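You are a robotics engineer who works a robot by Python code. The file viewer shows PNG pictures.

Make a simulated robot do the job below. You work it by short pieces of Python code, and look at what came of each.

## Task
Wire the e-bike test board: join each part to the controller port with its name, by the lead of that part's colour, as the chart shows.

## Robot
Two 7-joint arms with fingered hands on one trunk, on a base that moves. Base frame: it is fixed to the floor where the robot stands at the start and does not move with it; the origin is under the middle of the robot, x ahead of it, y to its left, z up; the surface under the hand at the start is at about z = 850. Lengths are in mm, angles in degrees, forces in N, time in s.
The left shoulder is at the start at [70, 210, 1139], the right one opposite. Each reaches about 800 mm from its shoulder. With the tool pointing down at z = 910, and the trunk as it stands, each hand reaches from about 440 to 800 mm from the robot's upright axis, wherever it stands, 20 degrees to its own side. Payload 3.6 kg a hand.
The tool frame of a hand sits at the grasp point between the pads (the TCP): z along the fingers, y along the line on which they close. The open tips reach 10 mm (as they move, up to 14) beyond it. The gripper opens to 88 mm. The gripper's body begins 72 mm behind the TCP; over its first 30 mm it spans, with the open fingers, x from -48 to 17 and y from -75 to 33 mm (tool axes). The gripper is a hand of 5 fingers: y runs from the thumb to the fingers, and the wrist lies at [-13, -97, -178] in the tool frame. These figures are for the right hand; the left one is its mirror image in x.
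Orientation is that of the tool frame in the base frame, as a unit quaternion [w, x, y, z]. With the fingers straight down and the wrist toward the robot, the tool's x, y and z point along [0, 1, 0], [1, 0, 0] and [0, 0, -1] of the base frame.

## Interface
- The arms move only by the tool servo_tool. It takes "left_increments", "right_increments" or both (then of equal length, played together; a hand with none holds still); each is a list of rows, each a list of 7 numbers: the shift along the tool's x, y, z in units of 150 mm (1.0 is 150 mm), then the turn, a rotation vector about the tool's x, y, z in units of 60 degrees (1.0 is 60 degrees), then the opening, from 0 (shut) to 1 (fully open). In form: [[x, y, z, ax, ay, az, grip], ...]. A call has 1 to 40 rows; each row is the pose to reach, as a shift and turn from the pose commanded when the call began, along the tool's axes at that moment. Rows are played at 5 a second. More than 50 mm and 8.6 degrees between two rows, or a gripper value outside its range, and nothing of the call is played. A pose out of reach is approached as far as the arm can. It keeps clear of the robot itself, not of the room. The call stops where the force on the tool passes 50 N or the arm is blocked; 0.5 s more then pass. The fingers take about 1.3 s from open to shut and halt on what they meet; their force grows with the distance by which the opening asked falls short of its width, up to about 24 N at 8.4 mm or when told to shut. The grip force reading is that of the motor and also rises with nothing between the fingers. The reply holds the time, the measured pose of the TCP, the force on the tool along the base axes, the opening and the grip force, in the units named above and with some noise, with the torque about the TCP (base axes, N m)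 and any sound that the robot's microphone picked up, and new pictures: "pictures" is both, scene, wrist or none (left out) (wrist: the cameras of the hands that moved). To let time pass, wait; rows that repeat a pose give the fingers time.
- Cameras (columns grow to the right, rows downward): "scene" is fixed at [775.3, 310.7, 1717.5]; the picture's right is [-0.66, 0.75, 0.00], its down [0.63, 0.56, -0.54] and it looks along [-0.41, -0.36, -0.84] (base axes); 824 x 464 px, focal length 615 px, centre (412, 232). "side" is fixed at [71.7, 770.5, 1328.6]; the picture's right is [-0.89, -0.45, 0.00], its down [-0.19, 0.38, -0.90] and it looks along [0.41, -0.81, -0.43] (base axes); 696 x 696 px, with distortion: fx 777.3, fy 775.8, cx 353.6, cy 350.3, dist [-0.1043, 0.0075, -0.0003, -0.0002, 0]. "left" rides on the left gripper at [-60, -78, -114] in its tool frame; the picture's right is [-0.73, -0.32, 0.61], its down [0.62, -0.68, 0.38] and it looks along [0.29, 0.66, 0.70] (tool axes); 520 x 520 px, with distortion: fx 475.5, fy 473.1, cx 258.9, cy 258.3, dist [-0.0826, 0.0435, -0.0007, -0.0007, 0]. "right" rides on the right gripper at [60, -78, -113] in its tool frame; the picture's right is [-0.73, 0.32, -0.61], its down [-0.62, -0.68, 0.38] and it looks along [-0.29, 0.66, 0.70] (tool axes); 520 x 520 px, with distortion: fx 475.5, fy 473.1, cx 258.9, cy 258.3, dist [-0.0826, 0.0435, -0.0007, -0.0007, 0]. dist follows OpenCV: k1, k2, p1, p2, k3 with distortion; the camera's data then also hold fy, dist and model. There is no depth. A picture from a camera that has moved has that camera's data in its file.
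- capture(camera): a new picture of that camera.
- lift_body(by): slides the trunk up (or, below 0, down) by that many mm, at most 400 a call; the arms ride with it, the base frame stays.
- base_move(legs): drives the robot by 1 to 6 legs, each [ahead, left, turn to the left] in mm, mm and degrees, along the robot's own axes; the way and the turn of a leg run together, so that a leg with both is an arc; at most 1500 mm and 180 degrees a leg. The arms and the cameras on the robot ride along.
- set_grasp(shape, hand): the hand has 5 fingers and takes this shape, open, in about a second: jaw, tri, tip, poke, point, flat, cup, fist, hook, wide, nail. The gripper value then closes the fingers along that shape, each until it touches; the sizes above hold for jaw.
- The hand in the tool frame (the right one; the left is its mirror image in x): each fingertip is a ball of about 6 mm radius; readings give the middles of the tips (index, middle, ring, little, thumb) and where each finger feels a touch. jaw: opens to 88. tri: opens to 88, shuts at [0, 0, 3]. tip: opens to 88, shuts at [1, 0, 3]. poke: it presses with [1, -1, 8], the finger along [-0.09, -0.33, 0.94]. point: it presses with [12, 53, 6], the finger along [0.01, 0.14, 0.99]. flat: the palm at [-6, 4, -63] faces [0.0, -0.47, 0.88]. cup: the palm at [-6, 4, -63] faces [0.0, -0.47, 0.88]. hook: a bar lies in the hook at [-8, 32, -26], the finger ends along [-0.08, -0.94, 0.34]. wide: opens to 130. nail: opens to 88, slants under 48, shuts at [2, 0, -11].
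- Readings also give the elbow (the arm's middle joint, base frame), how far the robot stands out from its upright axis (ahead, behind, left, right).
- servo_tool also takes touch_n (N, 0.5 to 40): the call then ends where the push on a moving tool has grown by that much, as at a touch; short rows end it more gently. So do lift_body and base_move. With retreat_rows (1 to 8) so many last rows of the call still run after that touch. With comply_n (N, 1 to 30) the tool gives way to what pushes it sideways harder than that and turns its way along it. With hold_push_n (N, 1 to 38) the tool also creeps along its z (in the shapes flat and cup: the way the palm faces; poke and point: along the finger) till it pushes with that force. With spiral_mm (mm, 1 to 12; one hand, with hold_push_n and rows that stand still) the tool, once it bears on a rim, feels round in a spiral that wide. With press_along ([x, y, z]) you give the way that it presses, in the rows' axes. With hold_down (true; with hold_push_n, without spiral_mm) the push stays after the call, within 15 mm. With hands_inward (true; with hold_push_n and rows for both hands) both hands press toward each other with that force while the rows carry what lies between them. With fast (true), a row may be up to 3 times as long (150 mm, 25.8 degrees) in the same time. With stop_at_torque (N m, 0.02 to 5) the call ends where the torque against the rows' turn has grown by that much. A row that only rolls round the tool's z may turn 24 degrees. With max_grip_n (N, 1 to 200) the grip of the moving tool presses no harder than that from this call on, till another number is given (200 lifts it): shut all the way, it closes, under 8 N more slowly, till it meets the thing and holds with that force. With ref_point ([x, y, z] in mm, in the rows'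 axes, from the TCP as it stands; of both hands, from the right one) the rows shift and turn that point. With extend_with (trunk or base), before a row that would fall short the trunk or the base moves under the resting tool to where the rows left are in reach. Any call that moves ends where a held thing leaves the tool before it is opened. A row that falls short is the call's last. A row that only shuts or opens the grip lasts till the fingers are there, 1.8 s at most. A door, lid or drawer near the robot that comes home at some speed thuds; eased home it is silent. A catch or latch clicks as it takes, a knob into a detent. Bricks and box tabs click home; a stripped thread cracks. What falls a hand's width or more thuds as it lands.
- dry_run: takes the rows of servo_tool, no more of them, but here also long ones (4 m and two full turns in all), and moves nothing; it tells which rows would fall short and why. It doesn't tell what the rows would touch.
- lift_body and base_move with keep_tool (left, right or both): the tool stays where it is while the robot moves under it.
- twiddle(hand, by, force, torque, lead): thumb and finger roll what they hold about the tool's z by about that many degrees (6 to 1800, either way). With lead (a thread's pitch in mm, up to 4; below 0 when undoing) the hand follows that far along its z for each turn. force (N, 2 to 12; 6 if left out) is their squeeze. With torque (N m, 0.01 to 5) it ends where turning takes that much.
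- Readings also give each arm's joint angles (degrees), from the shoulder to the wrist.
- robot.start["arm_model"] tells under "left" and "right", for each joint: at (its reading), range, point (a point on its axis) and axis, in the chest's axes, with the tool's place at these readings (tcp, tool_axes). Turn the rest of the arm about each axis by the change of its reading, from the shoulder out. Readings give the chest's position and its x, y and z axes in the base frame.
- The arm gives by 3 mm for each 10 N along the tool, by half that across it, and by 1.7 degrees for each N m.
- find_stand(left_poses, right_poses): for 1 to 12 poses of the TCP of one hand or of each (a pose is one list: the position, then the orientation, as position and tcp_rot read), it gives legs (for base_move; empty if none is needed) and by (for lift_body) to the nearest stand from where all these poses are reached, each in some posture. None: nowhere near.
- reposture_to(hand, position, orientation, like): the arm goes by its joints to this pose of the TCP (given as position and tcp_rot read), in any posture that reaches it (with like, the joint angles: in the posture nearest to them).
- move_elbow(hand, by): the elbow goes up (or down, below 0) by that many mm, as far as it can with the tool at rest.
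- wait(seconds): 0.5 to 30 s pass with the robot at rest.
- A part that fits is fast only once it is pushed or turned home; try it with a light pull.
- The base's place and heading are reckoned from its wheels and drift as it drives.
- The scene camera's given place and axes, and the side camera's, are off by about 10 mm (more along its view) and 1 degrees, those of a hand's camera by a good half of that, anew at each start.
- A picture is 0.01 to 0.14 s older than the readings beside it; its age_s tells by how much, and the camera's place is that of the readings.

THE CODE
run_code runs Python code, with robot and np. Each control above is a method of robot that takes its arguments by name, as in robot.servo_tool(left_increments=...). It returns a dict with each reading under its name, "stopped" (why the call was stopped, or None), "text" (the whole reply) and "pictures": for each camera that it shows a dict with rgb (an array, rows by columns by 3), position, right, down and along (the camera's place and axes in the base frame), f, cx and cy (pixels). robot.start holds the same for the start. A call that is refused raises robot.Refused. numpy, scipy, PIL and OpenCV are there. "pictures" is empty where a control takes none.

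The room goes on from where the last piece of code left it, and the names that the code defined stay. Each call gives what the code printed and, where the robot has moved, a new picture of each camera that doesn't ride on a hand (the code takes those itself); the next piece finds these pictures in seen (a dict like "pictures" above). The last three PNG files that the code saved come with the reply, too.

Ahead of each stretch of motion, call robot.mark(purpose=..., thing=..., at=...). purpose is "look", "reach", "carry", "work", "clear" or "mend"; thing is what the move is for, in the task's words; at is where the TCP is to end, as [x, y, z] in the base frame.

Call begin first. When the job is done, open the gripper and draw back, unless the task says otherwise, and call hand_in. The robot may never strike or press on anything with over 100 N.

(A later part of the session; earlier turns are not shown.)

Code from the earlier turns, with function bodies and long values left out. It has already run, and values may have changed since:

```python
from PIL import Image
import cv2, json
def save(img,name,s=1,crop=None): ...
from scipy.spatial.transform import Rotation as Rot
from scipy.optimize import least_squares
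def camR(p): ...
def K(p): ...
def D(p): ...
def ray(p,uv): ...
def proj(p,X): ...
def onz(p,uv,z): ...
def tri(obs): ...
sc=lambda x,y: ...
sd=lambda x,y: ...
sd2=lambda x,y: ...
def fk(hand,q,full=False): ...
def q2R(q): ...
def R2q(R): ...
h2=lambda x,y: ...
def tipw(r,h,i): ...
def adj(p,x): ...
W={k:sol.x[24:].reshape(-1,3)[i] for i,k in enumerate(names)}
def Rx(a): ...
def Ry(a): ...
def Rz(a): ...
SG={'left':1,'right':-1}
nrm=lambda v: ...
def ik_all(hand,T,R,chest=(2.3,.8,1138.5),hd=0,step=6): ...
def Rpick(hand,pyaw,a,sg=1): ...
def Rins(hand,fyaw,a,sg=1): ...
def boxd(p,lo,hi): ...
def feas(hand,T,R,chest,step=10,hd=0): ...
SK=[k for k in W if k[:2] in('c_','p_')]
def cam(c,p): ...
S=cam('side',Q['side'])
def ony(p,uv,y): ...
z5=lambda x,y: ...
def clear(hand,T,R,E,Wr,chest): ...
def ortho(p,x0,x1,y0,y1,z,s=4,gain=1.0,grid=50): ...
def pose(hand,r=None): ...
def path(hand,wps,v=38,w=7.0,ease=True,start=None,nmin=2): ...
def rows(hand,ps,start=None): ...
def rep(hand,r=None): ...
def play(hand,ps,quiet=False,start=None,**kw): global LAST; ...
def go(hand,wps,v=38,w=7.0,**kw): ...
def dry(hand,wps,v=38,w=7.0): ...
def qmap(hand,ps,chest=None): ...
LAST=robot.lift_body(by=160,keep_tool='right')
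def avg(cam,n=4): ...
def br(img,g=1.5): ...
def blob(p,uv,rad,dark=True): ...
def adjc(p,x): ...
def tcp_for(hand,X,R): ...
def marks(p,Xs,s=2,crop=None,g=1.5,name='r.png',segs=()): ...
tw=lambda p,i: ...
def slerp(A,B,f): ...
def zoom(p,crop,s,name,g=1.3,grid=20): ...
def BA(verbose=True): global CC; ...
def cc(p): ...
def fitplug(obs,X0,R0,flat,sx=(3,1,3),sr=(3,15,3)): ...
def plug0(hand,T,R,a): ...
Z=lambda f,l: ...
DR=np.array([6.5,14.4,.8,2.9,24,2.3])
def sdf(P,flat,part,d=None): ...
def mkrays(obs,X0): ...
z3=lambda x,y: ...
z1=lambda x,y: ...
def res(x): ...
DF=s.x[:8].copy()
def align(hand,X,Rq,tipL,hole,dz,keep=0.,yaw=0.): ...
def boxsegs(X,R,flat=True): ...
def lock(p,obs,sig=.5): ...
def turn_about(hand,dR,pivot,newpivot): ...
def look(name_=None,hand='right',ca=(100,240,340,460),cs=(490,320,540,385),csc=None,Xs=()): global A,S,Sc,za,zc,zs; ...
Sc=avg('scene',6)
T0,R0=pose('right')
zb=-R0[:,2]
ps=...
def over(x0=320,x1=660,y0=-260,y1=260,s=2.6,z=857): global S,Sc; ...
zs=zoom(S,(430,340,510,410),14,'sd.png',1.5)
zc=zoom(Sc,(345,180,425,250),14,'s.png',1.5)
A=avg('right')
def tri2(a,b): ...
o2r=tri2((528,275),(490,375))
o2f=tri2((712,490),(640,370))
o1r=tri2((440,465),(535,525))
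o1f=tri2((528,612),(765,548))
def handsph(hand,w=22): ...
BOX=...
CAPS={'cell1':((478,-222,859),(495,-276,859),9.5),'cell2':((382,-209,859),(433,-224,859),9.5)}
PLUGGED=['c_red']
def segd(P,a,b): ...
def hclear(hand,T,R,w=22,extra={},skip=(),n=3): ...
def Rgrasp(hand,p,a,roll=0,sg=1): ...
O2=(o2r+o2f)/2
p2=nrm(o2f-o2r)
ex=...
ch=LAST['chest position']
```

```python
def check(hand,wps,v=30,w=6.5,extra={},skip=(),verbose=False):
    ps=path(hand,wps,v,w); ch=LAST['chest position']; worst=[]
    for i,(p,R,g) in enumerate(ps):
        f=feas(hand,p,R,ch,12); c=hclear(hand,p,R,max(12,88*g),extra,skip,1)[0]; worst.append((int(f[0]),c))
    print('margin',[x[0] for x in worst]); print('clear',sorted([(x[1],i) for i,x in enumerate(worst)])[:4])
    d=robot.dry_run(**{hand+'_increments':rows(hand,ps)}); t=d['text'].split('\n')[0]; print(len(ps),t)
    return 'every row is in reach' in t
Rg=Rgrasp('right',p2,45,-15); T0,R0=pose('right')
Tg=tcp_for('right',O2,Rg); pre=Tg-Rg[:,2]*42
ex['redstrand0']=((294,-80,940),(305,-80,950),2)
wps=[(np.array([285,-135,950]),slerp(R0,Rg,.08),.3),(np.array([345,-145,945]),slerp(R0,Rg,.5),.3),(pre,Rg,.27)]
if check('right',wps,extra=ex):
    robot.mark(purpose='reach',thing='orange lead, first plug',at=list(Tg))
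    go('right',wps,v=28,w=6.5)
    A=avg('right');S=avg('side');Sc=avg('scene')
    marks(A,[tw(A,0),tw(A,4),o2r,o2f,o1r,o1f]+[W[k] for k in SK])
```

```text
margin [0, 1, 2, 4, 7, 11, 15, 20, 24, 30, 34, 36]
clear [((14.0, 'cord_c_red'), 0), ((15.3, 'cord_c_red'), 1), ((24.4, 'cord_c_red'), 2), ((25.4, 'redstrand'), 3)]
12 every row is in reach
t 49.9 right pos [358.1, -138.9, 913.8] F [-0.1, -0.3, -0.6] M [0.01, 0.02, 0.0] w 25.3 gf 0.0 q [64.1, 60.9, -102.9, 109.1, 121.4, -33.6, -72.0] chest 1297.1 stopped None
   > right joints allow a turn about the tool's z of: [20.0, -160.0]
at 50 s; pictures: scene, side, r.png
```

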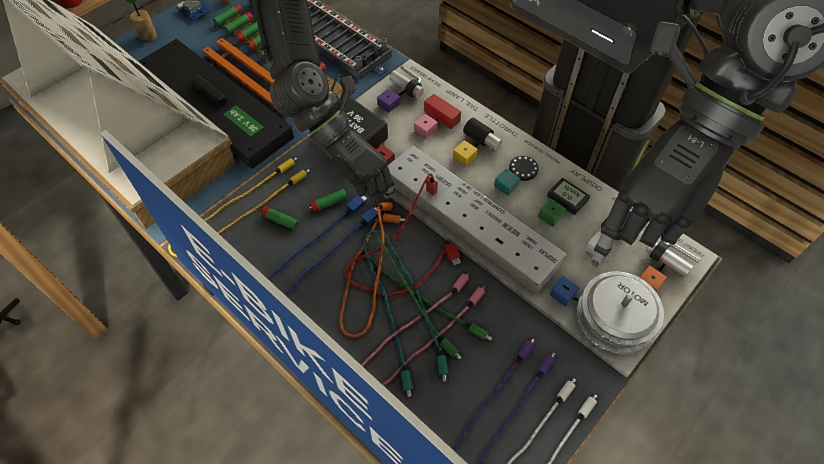

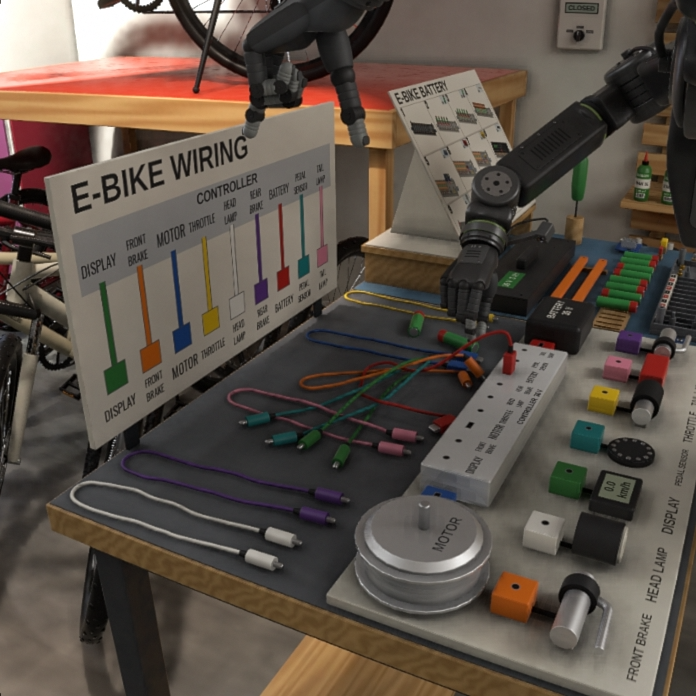

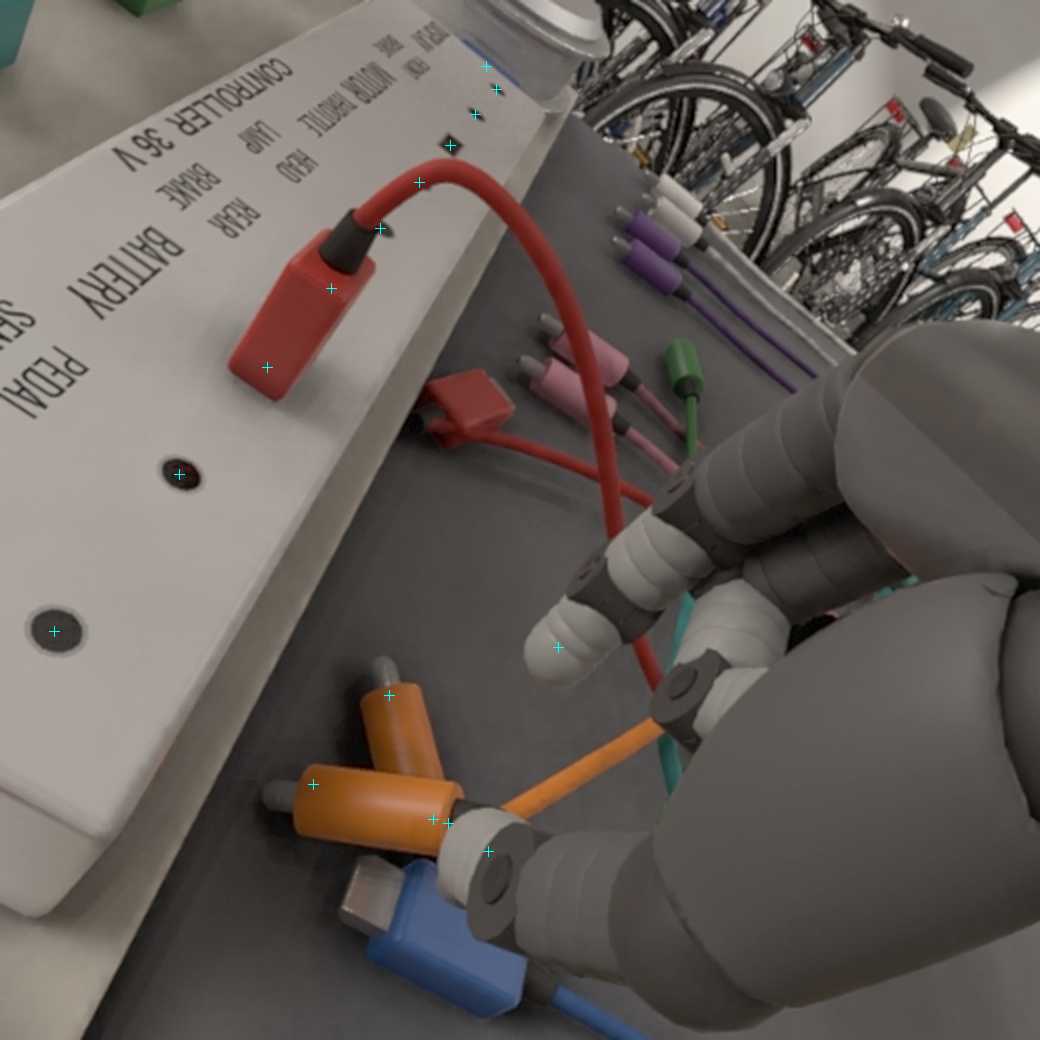

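```python
from scipy import ndimage as ndi
def surfpts(flat):
    """samples of the body's surface in the plug frame"""
    if flat:
        h=DF[:3]-DF[3]; u=Rot.random(300,random_state=1).apply([0,0,1.]); c=np.array([[i,j,k] for i in(-1,1) for j in(-1,1) for k in(-1,1)])*h
        return np.concatenate([ci+DF[3]*u[(u*np.sign(ci)>-.05).all(1)] for ci in c]+[c+DF[3]*np.sign(c)*e for e in np.eye(3)])
    t=np.linspace(0,2*np.pi,40,endpoint=False); o=[]
    for r_,z in((DR[0],DR[1]-DR[2]),(DR[0]-DR[2],DR[1])):
        for s_ in(-1,1): o.append(np.c_[r_*np.cos(t),r_*np.sin(t),np.full(40,z*s_)])
    return np.concatenate(o)
def chroma(img):
    f=img.astype(float)+4; return f/f.sum(-1,keepdims=True)
def edgepts(p,X,R,flat,search,nn=48,white=False):
    """outline points of the body where its colour ends"""
    q=cc(p); uv=proj(q,X+surfpts(flat)@R.T); hull=cv2.convexHull(uv.astype(np.float32))[:,0].astype(float)
    cen=hull.mean(0); hc=np.r_[hull,hull[:1]]; L=np.r_[0,np.cumsum(np.linalg.norm(np.diff(hc,axis=0),axis=1))]
    ss=np.linspace(0,L[-1],nn,endpoint=False); f=lambda s:np.c_[np.interp(s%L[-1],L,hc[:,0]),np.interp(s%L[-1],L,hc[:,1])]
    P=f(ss); t=f(ss+1)-f(ss-1); N=np.c_[t[:,1],-t[:,0]]; N/=np.linalg.norm(N,axis=1)[:,None]; N*=np.sign(((P-cen)*N).sum(1))[:,None]
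    img=p['rgb'].astype(float); m=np.zeros(img.shape[:2],np.uint8); cv2.fillConvexPoly(m,np.round(hull).astype(np.int32),1)
    ch=chroma(img); d=ch-1/3; inside=d[m>0]; sat=np.linalg.norm(inside,axis=1)
    ref=np.median(inside[sat>=np.percentile(sat,55)],0); u=nrm(ref)
    g=img-img.mean(-1,keepdims=True); al=g@u; off=np.linalg.norm(g-al[...,None]*u,axis=-1); sc_=np.clip(al-1.2*off,0,None)
    if white: sc_=img.mean(-1)
    lev=np.percentile(sc_[m>0],60); out=[]; ts=np.arange(-search,search+.01,.25)
    for Pi,Ni in zip(P,N):
        pts_=Pi+ts[:,None]*Ni; v=ndi.map_coordinates(sc_,[pts_[:,1],pts_[:,0]],order=1)
        if pts_.min()<1 or pts_[:,0].max()>img.shape[1]-2 or pts_[:,1].max()>img.shape[0]-2: continue
        gr=-np.gradient(ndi.gaussian_filter1d(v,2)); i=np.argmax(gr)
        if i<4 or i>len(ts)-5: continue
        vin=v[max(0,i-8):i].max(); vout=v[i:i+9].min()
        if vin-vout<.3*lev or vout>(.75 if white else .45)*vin: continue
        w=np.clip(gr[i-4:i+5],0,None); out.append(Pi+Ni*(w@ts[i-4:i+5])/w.sum())
    return out
def autofit(ps,X0,R0,flat,sx=(3,3,3),sr=(12,12,3),extra=(),white=False,show=True,s0=3.):
    X,R=np.array(X0,float),R0
    for it,sm in enumerate((s0,s0*.6,1.3,1.)):
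        obs=[]
        for p in ps:
            k=p['f']/np.linalg.norm(X-p['position']); obs.append((p,'b',edgepts(p,X,R,flat,max(2.2,sm*k),48 if k>1.5 else 24,white)))
        rs=[]
        for p,part,uvs in obs+list(extra):
            q=cc(p)
            for uv in uvs:
                o,d=ray(q,uv); t=(X-o)@d; rs.append((o+np.outer(t+np.linspace(-28,28,141),d),part=='b',max(.2,.4*t/p['f'])))
        Pa=np.array([r_[0] for r_ in rs]); isb=np.array([r_[1] for r_ in rs]); sg=np.array([r_[2] for r_ in rs])
        def res(x):
            R=R0@Rot.from_rotvec(np.radians(x[3:])).as_matrix(); X=X0+R0@x[:3]; Q=(Pa-X)@R
            d=np.where(isb,sdf(Q,flat,'b').min(1),sdf(Q,flat,'p').min(1))/sg
            k=(1+3/(it+1)); d=np.where(d<0,-np.sqrt(np.log1p((d/k)**2))*k,np.sqrt(2*(np.sqrt(1+(d/k)**2)-1))*k)
            return np.r_[d,x[:3]/sx,x[3:]/sr]
        x=least_squares(res,np.r_[R0.T@(X-X0),np.degrees(Rot.from_matrix(R0.T@R).as_rotvec())]+1e-3,diff_step=None,max_nfev=40); fun=x.fun; x=x.x
        R=R0@Rot.from_rotvec(np.radians(x[3:])).as_matrix(); X=X0+R0@x[:3]
    print('autofit',x,'n',[len(o[2]) for o in obs],'medres',np.median(np.abs(fun[:-6])).round(2),'X',X,'axis',R[:,2],'tip',X+(DF[6] if flat else DR[4])*R[:,2])
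    if show: showfit(ps,X,R,flat,obs)
    return X,R
def showfit(ps,X,R,flat,obs=None,Xs=None,name='fit.png',half=34):
    ims=[]
    for j,p in enumerate(ps):
        q=cc(p); k=p['f']/np.linalg.norm(X-q['position']); c=proj(q,X+4*R[:,2]); s=620/(2*half*k)
        M=np.array([[s,0,310-s*c[0]],[0,s,310-s*c[1]]]); im=cv2.warpAffine(br(p['rgb'],1.4),M,(620,620),flags=cv2.INTER_CUBIC)
        f=lambda uv:np.round((np.atleast_2d(uv)@M[:,:2].T+M[:,2])*16).astype(np.int32)
        cv2.polylines(im,[f(cv2.convexHull(proj(q,X+surfpts(flat)@R.T).astype(np.float32))[:,0])],True,(255,255,0),1,cv2.LINE_AA,4)
        L=DF[6] if flat else DR[4]
        cv2.polylines(im,[f(proj(q,[X+14*R[:,2],X+L*R[:,2]]))],False,(255,255,0),1,cv2.LINE_AA,4)
        if obs:
            for uv in obs[j][2]: cv2.circle(im,tuple(f(uv)[0]),24,(255,0,255),-1,cv2.LINE_AA,4)
        for Y in [W[k_] for k_ in SK]+list(Xs or []):
            if np.linalg.norm(Y-X)<70: cv2.drawMarker(im,tuple(int(t) for t in f(proj(q,Y))[0]//16),(0,255,255),cv2.MARKER_CROSS,11,1)
        ims.append(im)
    Image.fromarray(np.hstack(ims)).save(name)
def frame(p,y=None):
    p=nrm(p); y=nrm(np.cross([0,0,1.],p)) if y is None else nrm(y-p*(p@y)); return np.c_[np.cross(y,p),y,p]
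X,Rq=autofit([A,S,Sc],O2,frame(p2),False)
```

```text
autofit [ 0.4   0.93 -0.69 -5.01  5.31  0.  ] n [34, 23, 22] medres 0.51 X [ 355.79 -131.28  867.08] axis [-0.73  0.06 -0.68] tip [ 338.22 -129.94  850.78]
at 50 s; pictures: fit.png
```

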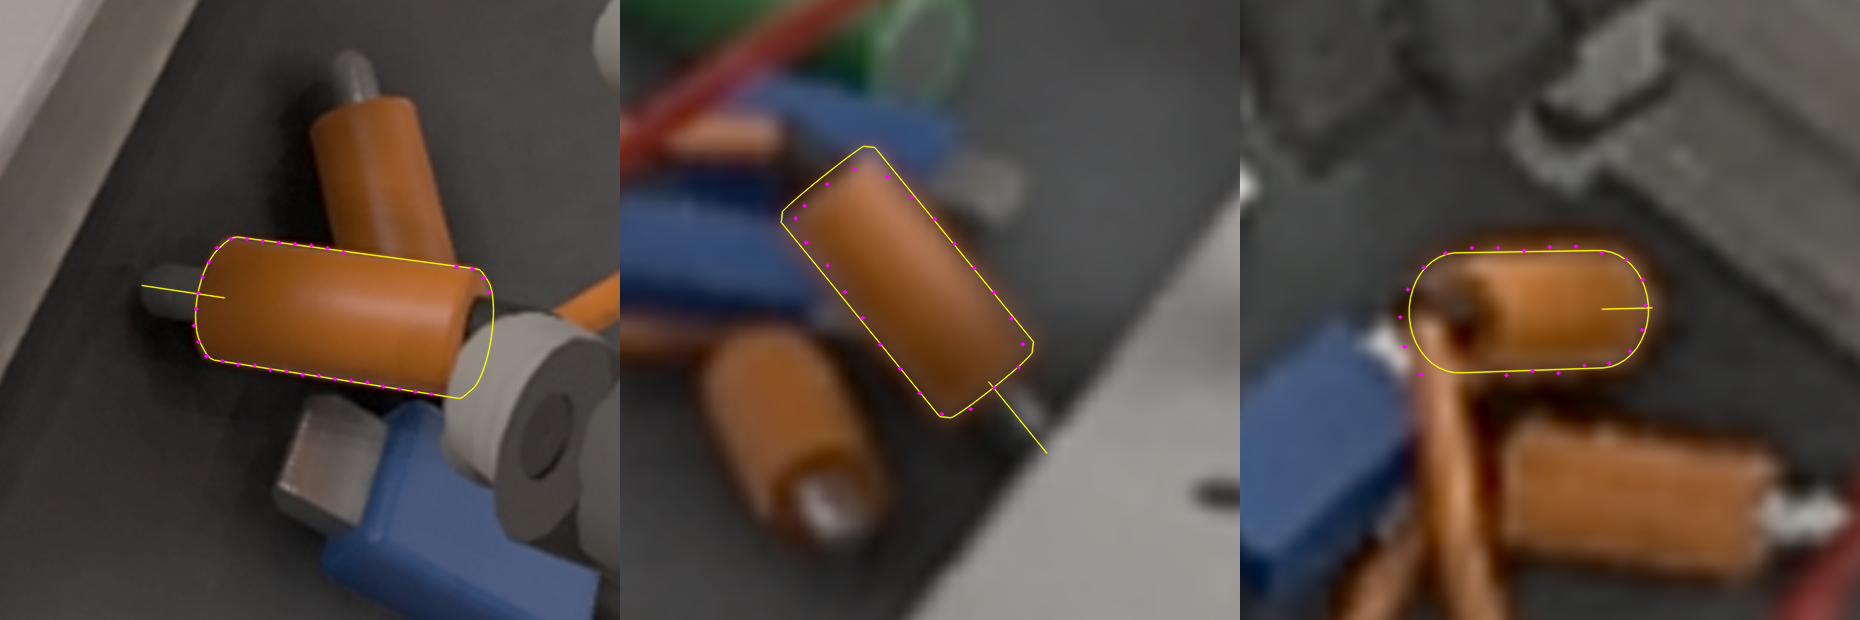

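```python
def fused(hand,A):
    T,R=pose(hand); return ((T+A['position']-R@np.array([-SG[hand]*60,-77.3,-113.6]))/2,R)
Rg=Rgrasp('right',Rq[:,2],45,-15); Tg=tcp_for('right',X-Rq[:,2]*.5,Rg); print(hclear('right',Tg,Rg,22,ex))
st0=fused('right',A)
ps=path('right',[(Tg-Rg[:,2]*18,Rg,.26),(Tg,Rg,.26)],v=10,w=3,start=st0)
play('right',ps+[(Tg,Rg,.26),(Tg,Rg,0)],start=st0)
A=avg('right');S=avg('side');Sc=avg('scene')
X0,R0=plug0('right',A['T'],A['R'],45)
X,Rq=autofit([A],X0,R0,False,sx=(2,1,2),sr=(5,10,3),show=False); showfit([A,S,Sc],X,Rq,False)
```

```text
[(1.5, 'blue2'), (1.5, 'or1'), (6.8, 'mat')]
t 53.8 right pos [358.2, -132.8, 867.3] F [-0.3, -0.1, 0.5] M [-0.01, 0.01, -0.01] w 8.7 gf 21.6 q [58.5, 55.4, -102.5, 102.1, 121.2, -33.3, -83.7] chest 1299.9 stopped None
   > left_mean force: [0.18, 0.13, 0.05]
   > right_mean force: [-0.04, -0.15, 0.35]
   > right_touch: [[0.3, 6.3, 3.0], -, -, -, [-0.3, -6.1, 1.8]]
   > right joints allow a turn about the tool's z of: [20.0, -190.0]
autofit [-1.28  1.41  0.96  1.75  8.57 -0.04] n [30] medres 0.51 X [ 357.78 -130.62  863.27] axis [-0.82 -0.01 -0.57] tip [ 338.02 -130.8   849.64]
at 54 s; pictures: scene, side, fit.png
```

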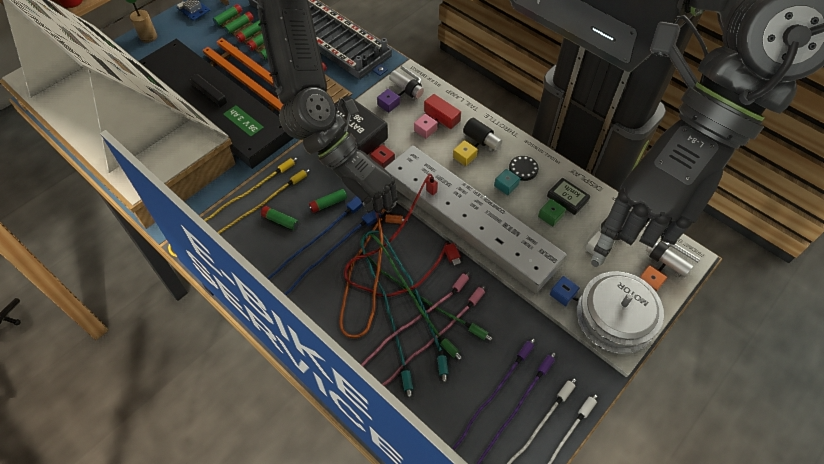

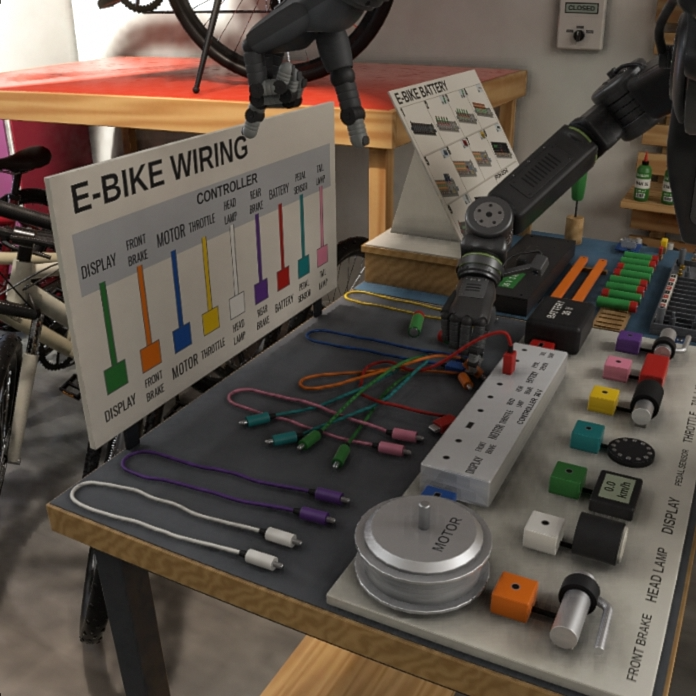

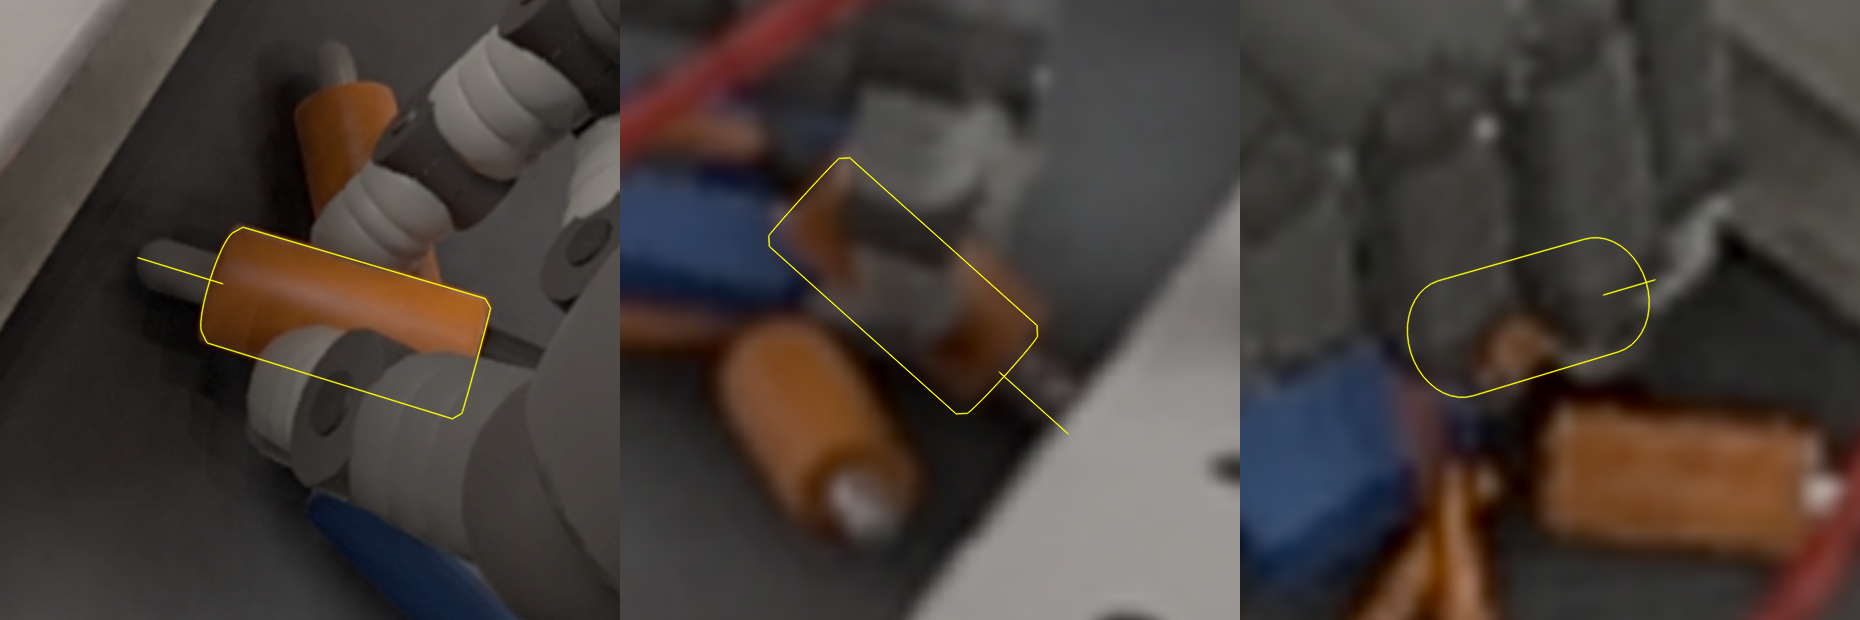

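```python
T0,R0=pose('right'); Ri=Rins('right',30,38)
Tg=tcp_for('right',W['c_orange']+[0,0,24+13],Ri)
wps=[(T0+[12,-2,55],R0,0),(np.array([405,-85,975]),slerp(R0,Ri,.2),0),(np.array([375,25,985]),slerp(R0,Ri,.6),0),(Tg+[6,-4,18],slerp(R0,Ri,.96),0),(Tg,Ri,0)]
if check('right',wps,v=24,w=6,extra={'redstrand':ex['redstrand']}):
    robot.mark(purpose='carry',thing='orange lead, first plug to the FRONT BRAKE port',at=list(W['c_orange']+[0,0,15]))
    go('right',wps,v=24,w=6)
    A=avg('right');S=avg('side');Sc=avg('scene')
    X0,R0=plug0('right',A['T'],A['R'],36)
    X,Rq=autofit([A,S,Sc],X0,R0,False,sx=(2,1.5,2),sr=(5,15,3))
    marks(A,[W[k] for k in SK])
    save(ortho(cc(Sc),260,600,-230,220,857,3,1.6),'s.png')
```

```text
margin [41, 38, 36, 34, 33, 32, 29, 27, 24, 22, 20, 19, 17, 16, 16, 16, 18, 19]
clear [((16.1, 'mat'), 0), ((29.8, 'ctl'), 17), ((30.1, 'redstrand'), 1), ((34.8, 'redstrand'), 2)]
18 every row is in reach
t 57.3 right pos [341.7, 54.6, 971.0] F [0.4, 0.1, -0.4] M [0.04, 0.0, 0.02] w 0.0 gf 9.3 q [56.0, 38.2, -96.4, 127.5, 29.2, -33.3, -22.2] chest 1297.8 stopped stopped in row 16 (right hand): the held thing left the tool; the commanded pose is now the measured one
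   > right joints allow a turn about the tool's z of: [100.0, -140.0]
   > stopped in row 16 (right hand): the held thing left the tool; the commanded pose is now the measured one
autofit [ 1.07 -1.35 -0.48  3.59  4.24 -0.04] n [10, 5, 1] medres 0.72 X [342.79  53.77 969.28] axis [-0.3  -0.13 -0.95] tip [335.66  50.69 946.57]
at 57 s; pictures: scene, side, fit.png, r.png, s.png
```

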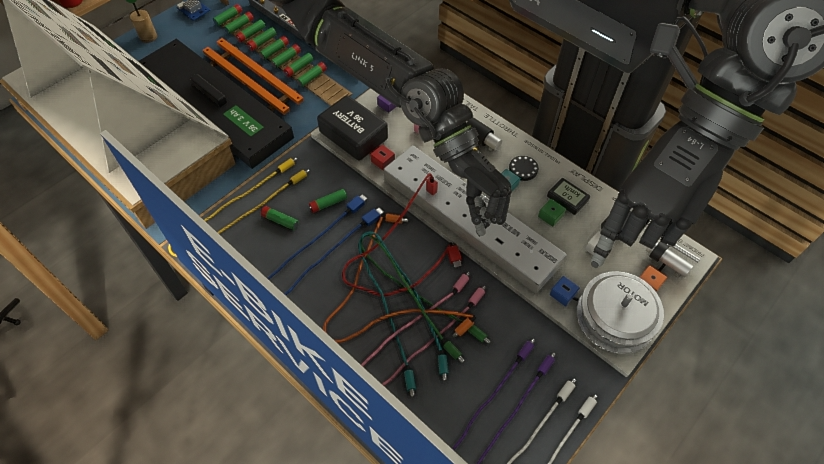

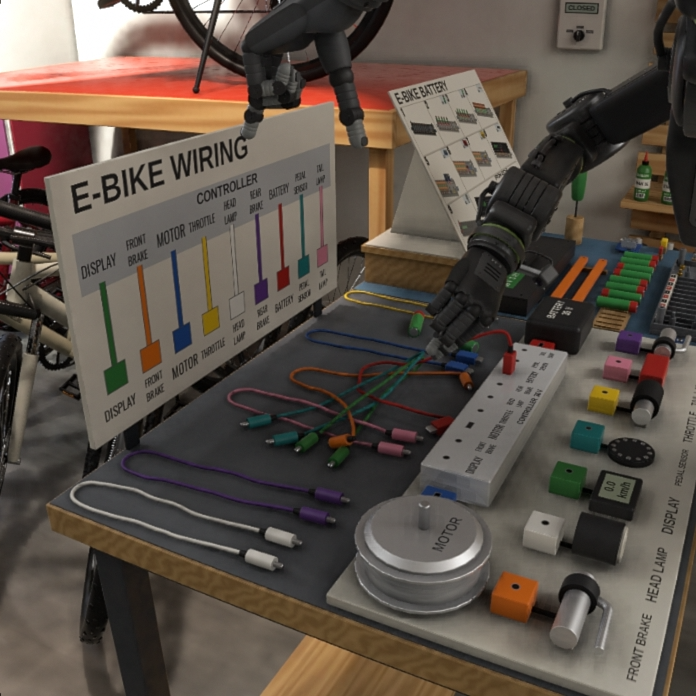

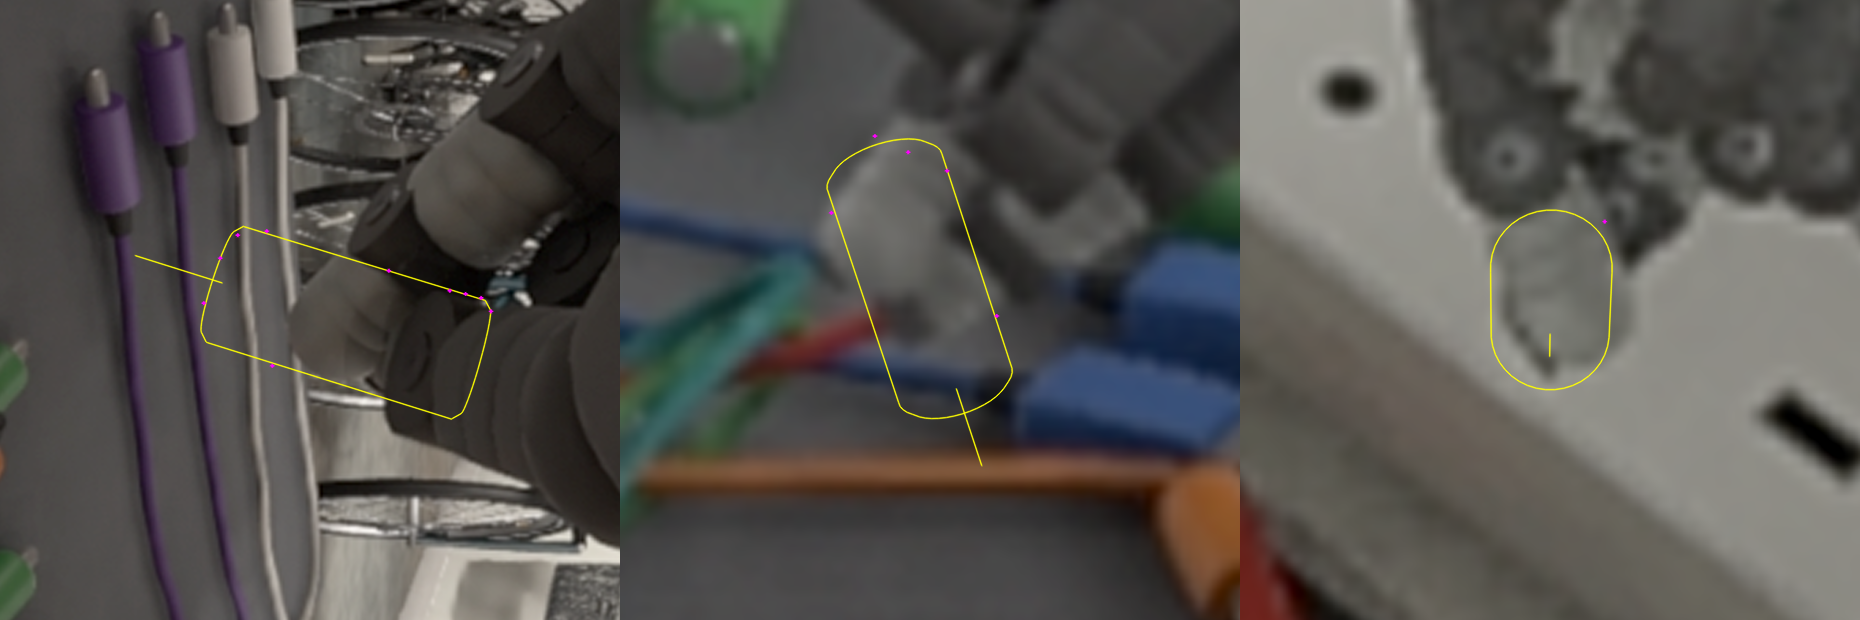

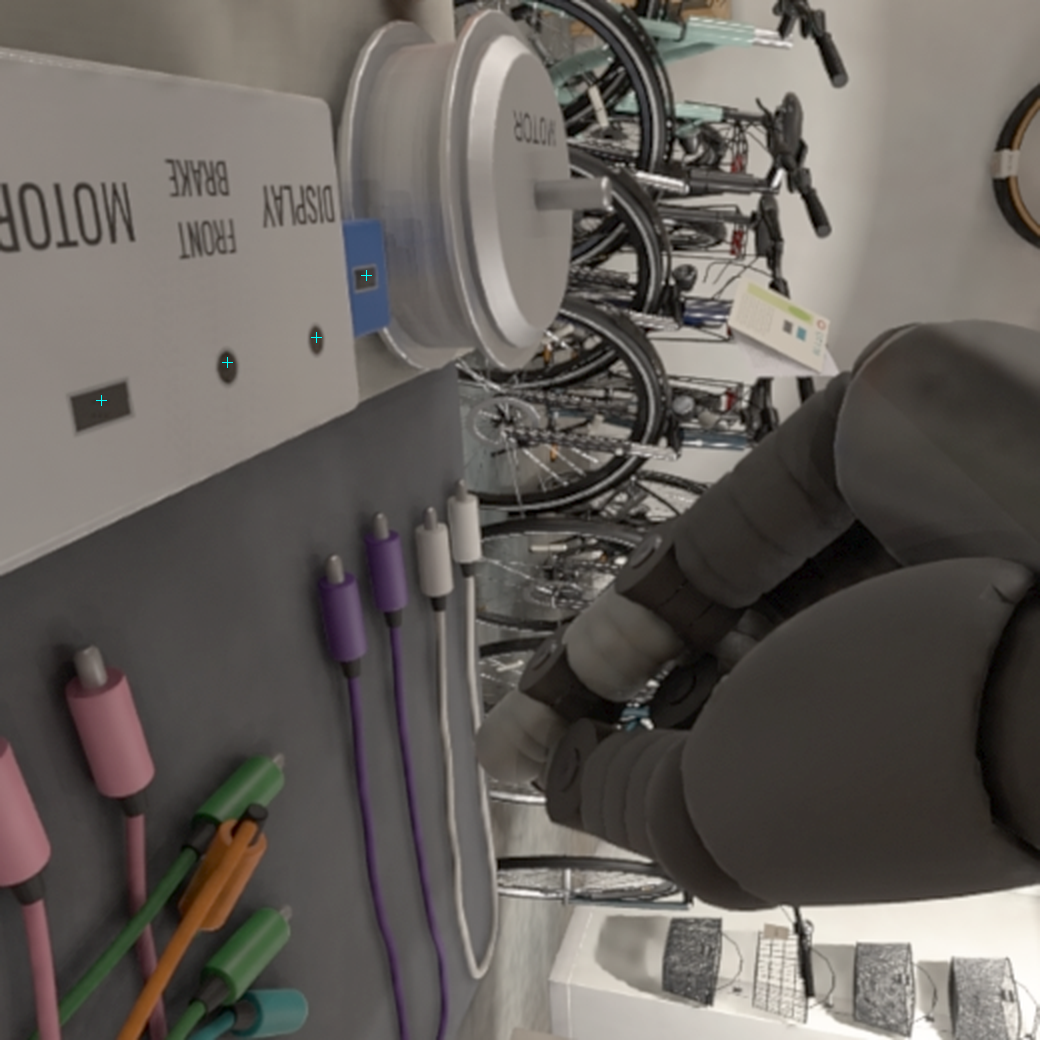

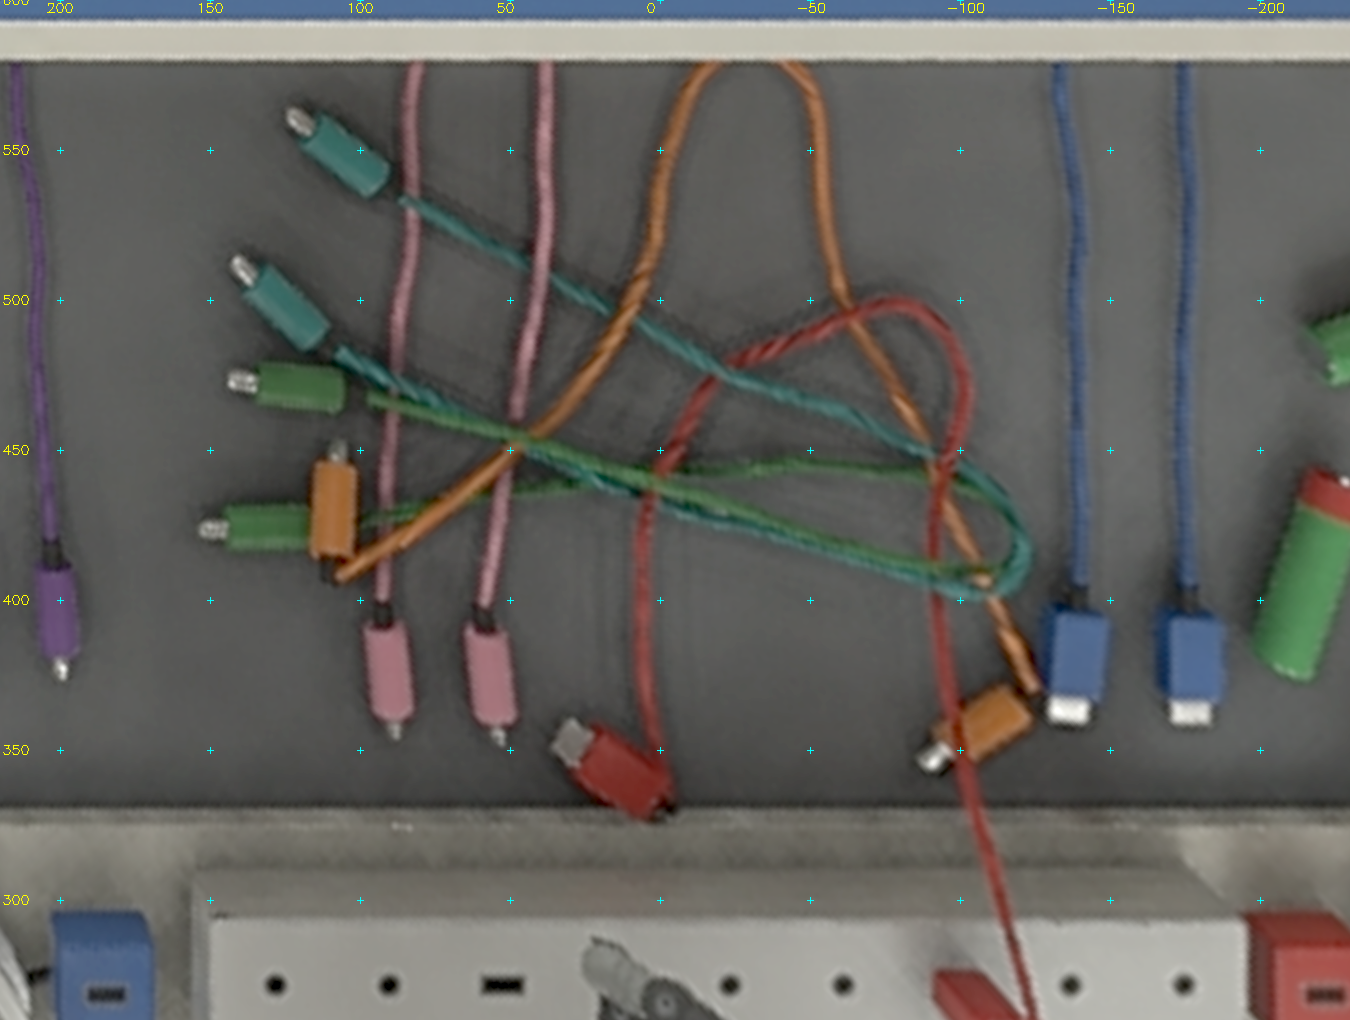

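```python
X,Rq=autofit([A,S,Sc],np.array([428,110,864.]),frame([.9,0,-.3]),False,sx=(6,6,6),sr=(25,25,3),s0=5)
O2,p2=X,Rq[:,2]
def cap(X,p,r=6.5,L=14): return (X-nrm(p)*L,X+nrm(p)*L,r)
yv=lambda d:np.array([np.cos(np.radians(d)),np.sin(np.radians(d)),0])
ex={'gr1':cap(np.array([424,129,856.5]),yv(90)),'gr2':cap(np.array([471,119,857]),yv(85)),'pink2':cap(np.array([376,90,856.5]),yv(184)),'pu1':cap(W['pu1'],yv(180))}
ch=LAST['chest position']
for hand in SG:
  for sg,a in ((1,38),(-1,52)):
    for roll in (-30,-15,0,15,30):
        R=Rgrasp(hand,p2,a,roll,sg); T=tcp_for(hand,O2,R); f=feas(hand,T,R,ch)
        print(hand,sg,a,roll,hclear(hand,T,R,22,ex),int(f[0]),f[1])
```

```text
autofit [-0.41  0.15  5.13 10.37 12.53 -0.01] n [41, 20, 23] medres 0.4 X [433.   110.15 862.77] axis [ 0.84 -0.18 -0.51] tip [453.22 105.87 850.57]
left 1 38 -30 [(-5.5, 'gr1'), (-2.2, 'mat'), (25.9, 'gr2')] 15 [  86.52   23.01 -131.02  100.83 -107.54   61.1     2.62]
left 1 38 -15 [(-2.8, 'gr1'), (1.6, 'mat'), (23.6, 'gr2')] 7 [  85.44   15.65 -131.61   99.03 -111.12   73.09    2.5 ]
left 1 38 0 [(0.8, 'gr1'), (5.6, 'mat'), (21.6, 'gr2')] 3 [  88.16    3.17 -140.29   96.04 -108.34   77.49    3.46]
left 1 38 15 [(1.6, 'mat'), (4.7, 'gr1'), (20.3, 'gr2')] -1 [  88.39   -9.23 -148.85   92.07 -104.75   81.62    2.66]
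left 1 38 30 [(-2.2, 'mat'), (5.8, 'gr1'), (18.0, 'pink2')] -4 [ -4.03 -15.89 -26.97  87.33 -78.59 -85.98  90.65]
left -1 52 -30 [(-7.8, 'gr1'), (-2.2, 'mat'), (-1.1, 'motor')] 0 [ 22.48  50.02 -59.69  95.16 -56.4   26.18  74.94]
left -1 52 -15 [(-3.1, 'gr1'), (1.5, 'mat'), (21.4, 'motor')] 20 [ 29.98  50.19 -65.28  99.01  96.77 -30.29 -84.36]
left -1 52 0 [(0.5, 'gr1'), (5.5, 'mat'), (21.9, 'gr2')] 41 [ 37.74  48.63 -71.77 102.    77.95 -38.33 -71.33]
left -1 52 15 [(1.5, 'mat'), (4.4, 'gr1'), (16.8, 'pink2')] 40 [  66.46   44.68 -106.57  103.91   70.55  -33.47  -55.56]
left -1 52 30 [(-2.2, 'mat'), (5.6, 'gr1'), (9.9, 'pink2')] 35 [  69.97   38.73 -109.68  104.63   62.4   -45.31  -51.85]
right 1 38 -30 [(-5.7, 'gr1'), (-2.2, 'mat'), (25.9, 'gr2')] -99 None
right 1 38 -15 [(-2.8, 'gr1'), (1.6, 'mat'), (23.6, 'gr2')] -99 None
right 1 38 0 [(0.8, 'gr1'), (5.6, 'mat'), (19.9, 'pink2')] -99 None
right 1 38 15 [(1.6, 'mat'), (4.7, 'gr1'), (14.1, 'pink2')] -2 [  73.28  -24.12 -125.2    47.4    94.09  -83.85 -172.09]
right 1 38 30 [(-2.2, 'mat'), (5.8, 'gr1'), (8.6, 'pink2')] 8 [  77.83  -14.32 -123.33   64.24   93.29  -69.8  -158.8 ]
right -1 52 -30 [(-8.3, 'gr1'), (-2.2, 'mat'), (26.2, 'gr2')] 21 [  68.62   -1.84 -109.2    78.22   56.34  -55.01   -9.27]
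right -1 52 -15 [(-3.5, 'gr1'), (1.5, 'mat'), (24.0, 'gr2')] 29 [  61.36    6.85 -102.17   86.63   39.56  -50.71    2.49]
right -1 52 0 [(0.5, 'gr1'), (5.5, 'mat'), (21.9, 'gr2')] 35 [  59.08   12.43 -103.72   92.25   21.86  -42.84   23.26]
right -1 52 15 [(1.5, 'mat'), (4.4, 'gr1'), (18.4, 'pink2')] 18 [ 41.2   17.9  -87.64  94.96   3.13 -39.08  25.92]
right -1 52 30 [(-2.2, 'mat'), (5.6, 'gr1'), (8.4, 'ctl')] 0 [ 37.93  20.07 -90.04  94.63 -24.18 -34.84  56.79]
at 57 s; pictures: fit.png
```

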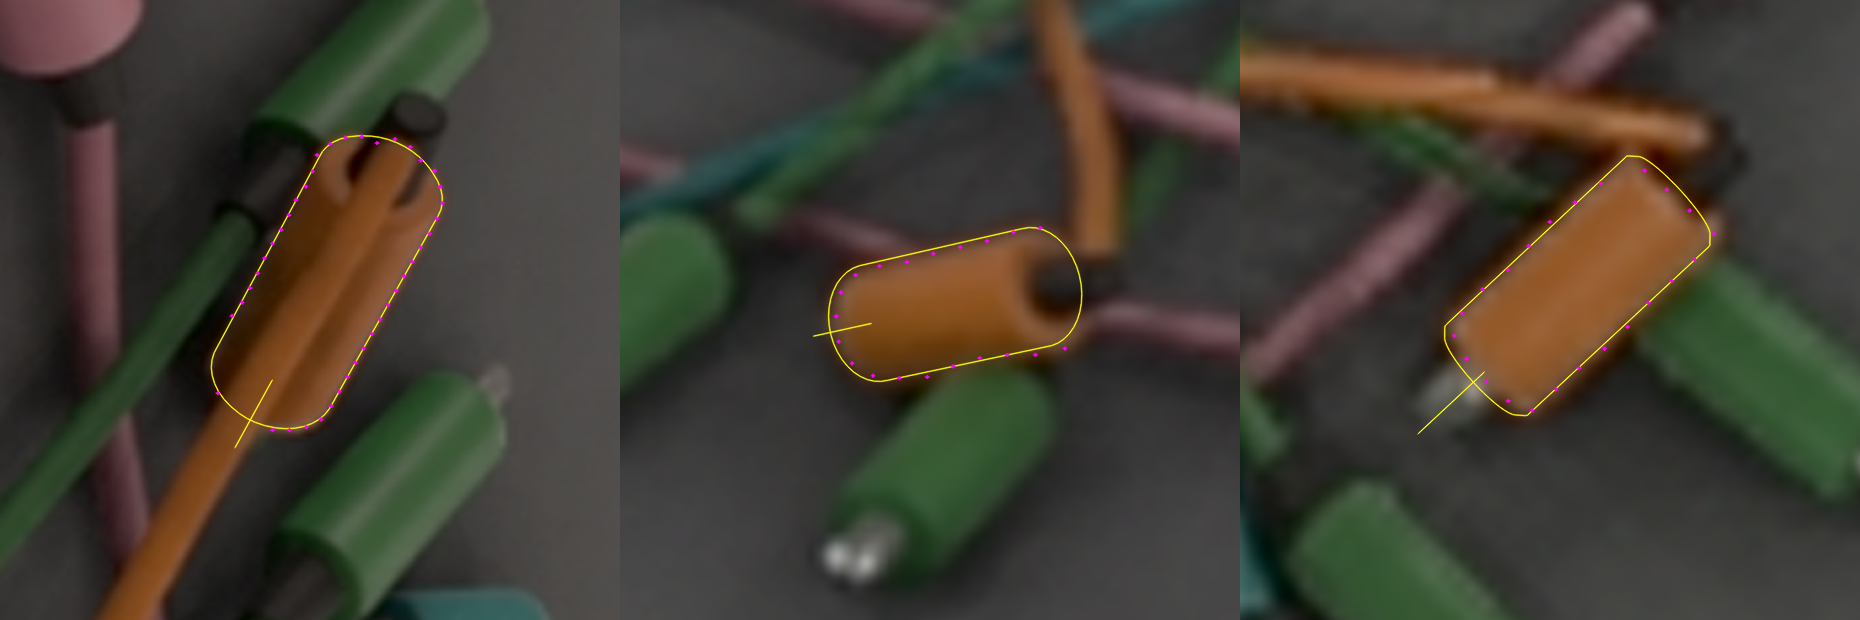

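```python
def scan(hand,k,a,sg,yaws=range(-180,180,15),dz=14.5,extra={}):
    out=[]
    for y in yaws:
        R=Rins(hand,y,a,sg); T=tcp_for(hand,W[k]+[0,0,dz],R); f=feas(hand,T,R,LAST['chest position'],12); f2=feas(hand,T+[0,0,35],R,LAST['chest position'],12)
        if min(f[0],f2[0])>0: out.append((y,int(min(f[0],f2[0])),hclear(hand,T,R,20,extra,(k,),2)))
    print(hand,k,a,sg); [print('   ',o) for o in out]
scan('right','c_orange',45,-1); scan('right','c_orange',50,-1); scan('right','p_orange',45,-1)
```

```text
right c_orange 45 -1
    (-180, 31, [(7.5, 'ctl'), (41.8, 'board')])
    (-165, 20, [(7.5, 'ctl'), (40.1, 'board')])
    (-150, 7, [(7.5, 'ctl'), (39.1, 'board')])
    (60, 6, [(2.6, 'ctl'), (39.1, 'board')])
    (75, 17, [(2.6, 'ctl'), (39.1, 'board')])
    (90, 16, [(2.6, 'ctl'), (39.1, 'board')])
    (105, 18, [(6.2, 'ctl'), (39.1, 'board')])
    (120, 22, [(7.5, 'ctl'), (36.5, 'cord_c_red')])
    (135, 29, [(7.5, 'ctl'), (41.1, 'board')])
    (150, 38, [(7.5, 'ctl'), (42.5, 'board')])
    (165, 39, [(7.5, 'ctl'), (42.8, 'board')])
right c_orange 50 -1
    (-180, 34, [(7.5, 'ctl'), (44.0, 'board')])
    (-165, 25, [(7.5, 'ctl'), (44.0, 'board')])
    (-150, 14, [(7.5, 'ctl'), (43.2, 'p_blue')])
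    (-135, 2, [(7.5, 'ctl'), (31.9, 'p_blue')])
    (60, 0, [(7.2, 'ctl'), (43.7, 'board')])
    (75, 13, [(7.2, 'ctl'), (43.7, 'board')])
    (90, 16, [(7.2, 'ctl'), (43.7, 'board')])
    (105, 17, [(7.5, 'ctl'), (43.7, 'board')])
    (120, 21, [(7.5, 'ctl'), (44.0, 'board')])
    (135, 27, [(7.5, 'ctl'), (44.0, 'board')])
    (150, 35, [(7.5, 'ctl'), (44.0, 'board')])
    (165, 40, [(7.5, 'ctl'), (44.0, 'board')])
right p_orange 45 -1
    (-180, 7, [(-8.7, 'motor'), (-5.5, 'shaft')])
    (90, 11, [(10.9, 'motor'), (12.3, 'fb')])
    (105, 20, [(-0.8, 'motor'), (12.7, 'fb')])
    (120, 22, [(-8.7, 'motor'), (14.2, 'fb')])
    (135, 22, [(-8.7, 'motor'), (16.6, 'fb')])
    (150, 20, [(-8.7, 'motor'), (5.1, 'shaft')])
    (165, 15, [(-8.7, 'motor'), (0.1, 'shaft')])
at 57 s; pictures: none, as the robot has not moved
```

```python
Rg=Rgrasp('right',p2,45,5,-1); Tg=tcp_for('right',O2,Rg); T0,R0=pose('right'); print(Rg,hclear('right',Tg,Rg,21,ex))
pre=Tg+[0,0,38]
wps=[(np.array([400,92,945]),slerp(R0,Rg,.6),.25),(pre,Rg,.25)]
if check('right',wps,extra=ex):
    robot.mark(purpose='mend',thing='orange lead, fallen first plug',at=list(Tg))
    go('right',wps,v=22,w=6.5)
    A=avg('right');S=avg('side');Sc=avg('scene')
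    X,Rq=autofit([A,S,Sc],O2,frame(p2),False,sx=(3,3,3),sr=(10,10,3))
    marks(A,[tw(A,0),tw(A,4)]+[W[k] for k in SK]); print(A['tips'][[0,4]])
```

```text
[[-0.93  0.25  0.26]
 [ 0.26  0.97  0.01]
 [-0.25  0.08 -0.97]] [(1.6, 'gr1'), (4.2, 'mat'), (21.5, 'gr2')]
margin [18, 21, 24, 27, 31, 36, 39, 39, 39]
clear [((33.8, 'gr1'), 8), ((37.6, 'gr1'), 7), ((47.2, 'gr1'), 6), ((60.8, 'pink2'), 5)]
9 every row is in reach
t 60.3 right pos [431.7, 110.4, 905.6] F [0.8, 0.2, -0.3] M [0.01, 0.02, 0.01] w 21.8 gf 0.0 q [46.2, 16.6, -81.6, 98.0, 30.5, -49.5, 5.0] chest 1298.1 stopped None
   > right joints allow a turn about the tool's z of: [70.0, -120.0]
autofit [ 0.53 -0.44 -0.69 -0.05  0.1   0.  ] n [36, 21, 15] medres 0.34 X [432.07 109.9  862.66] axis [ 0.84 -0.18 -0.51] tip [452.27 105.63 850.43]
[[  0.1  16.    3. ]
 [ -0.3 -16.8   2.3]]
at 60 s; pictures: scene, side, fit.png, r.png
```

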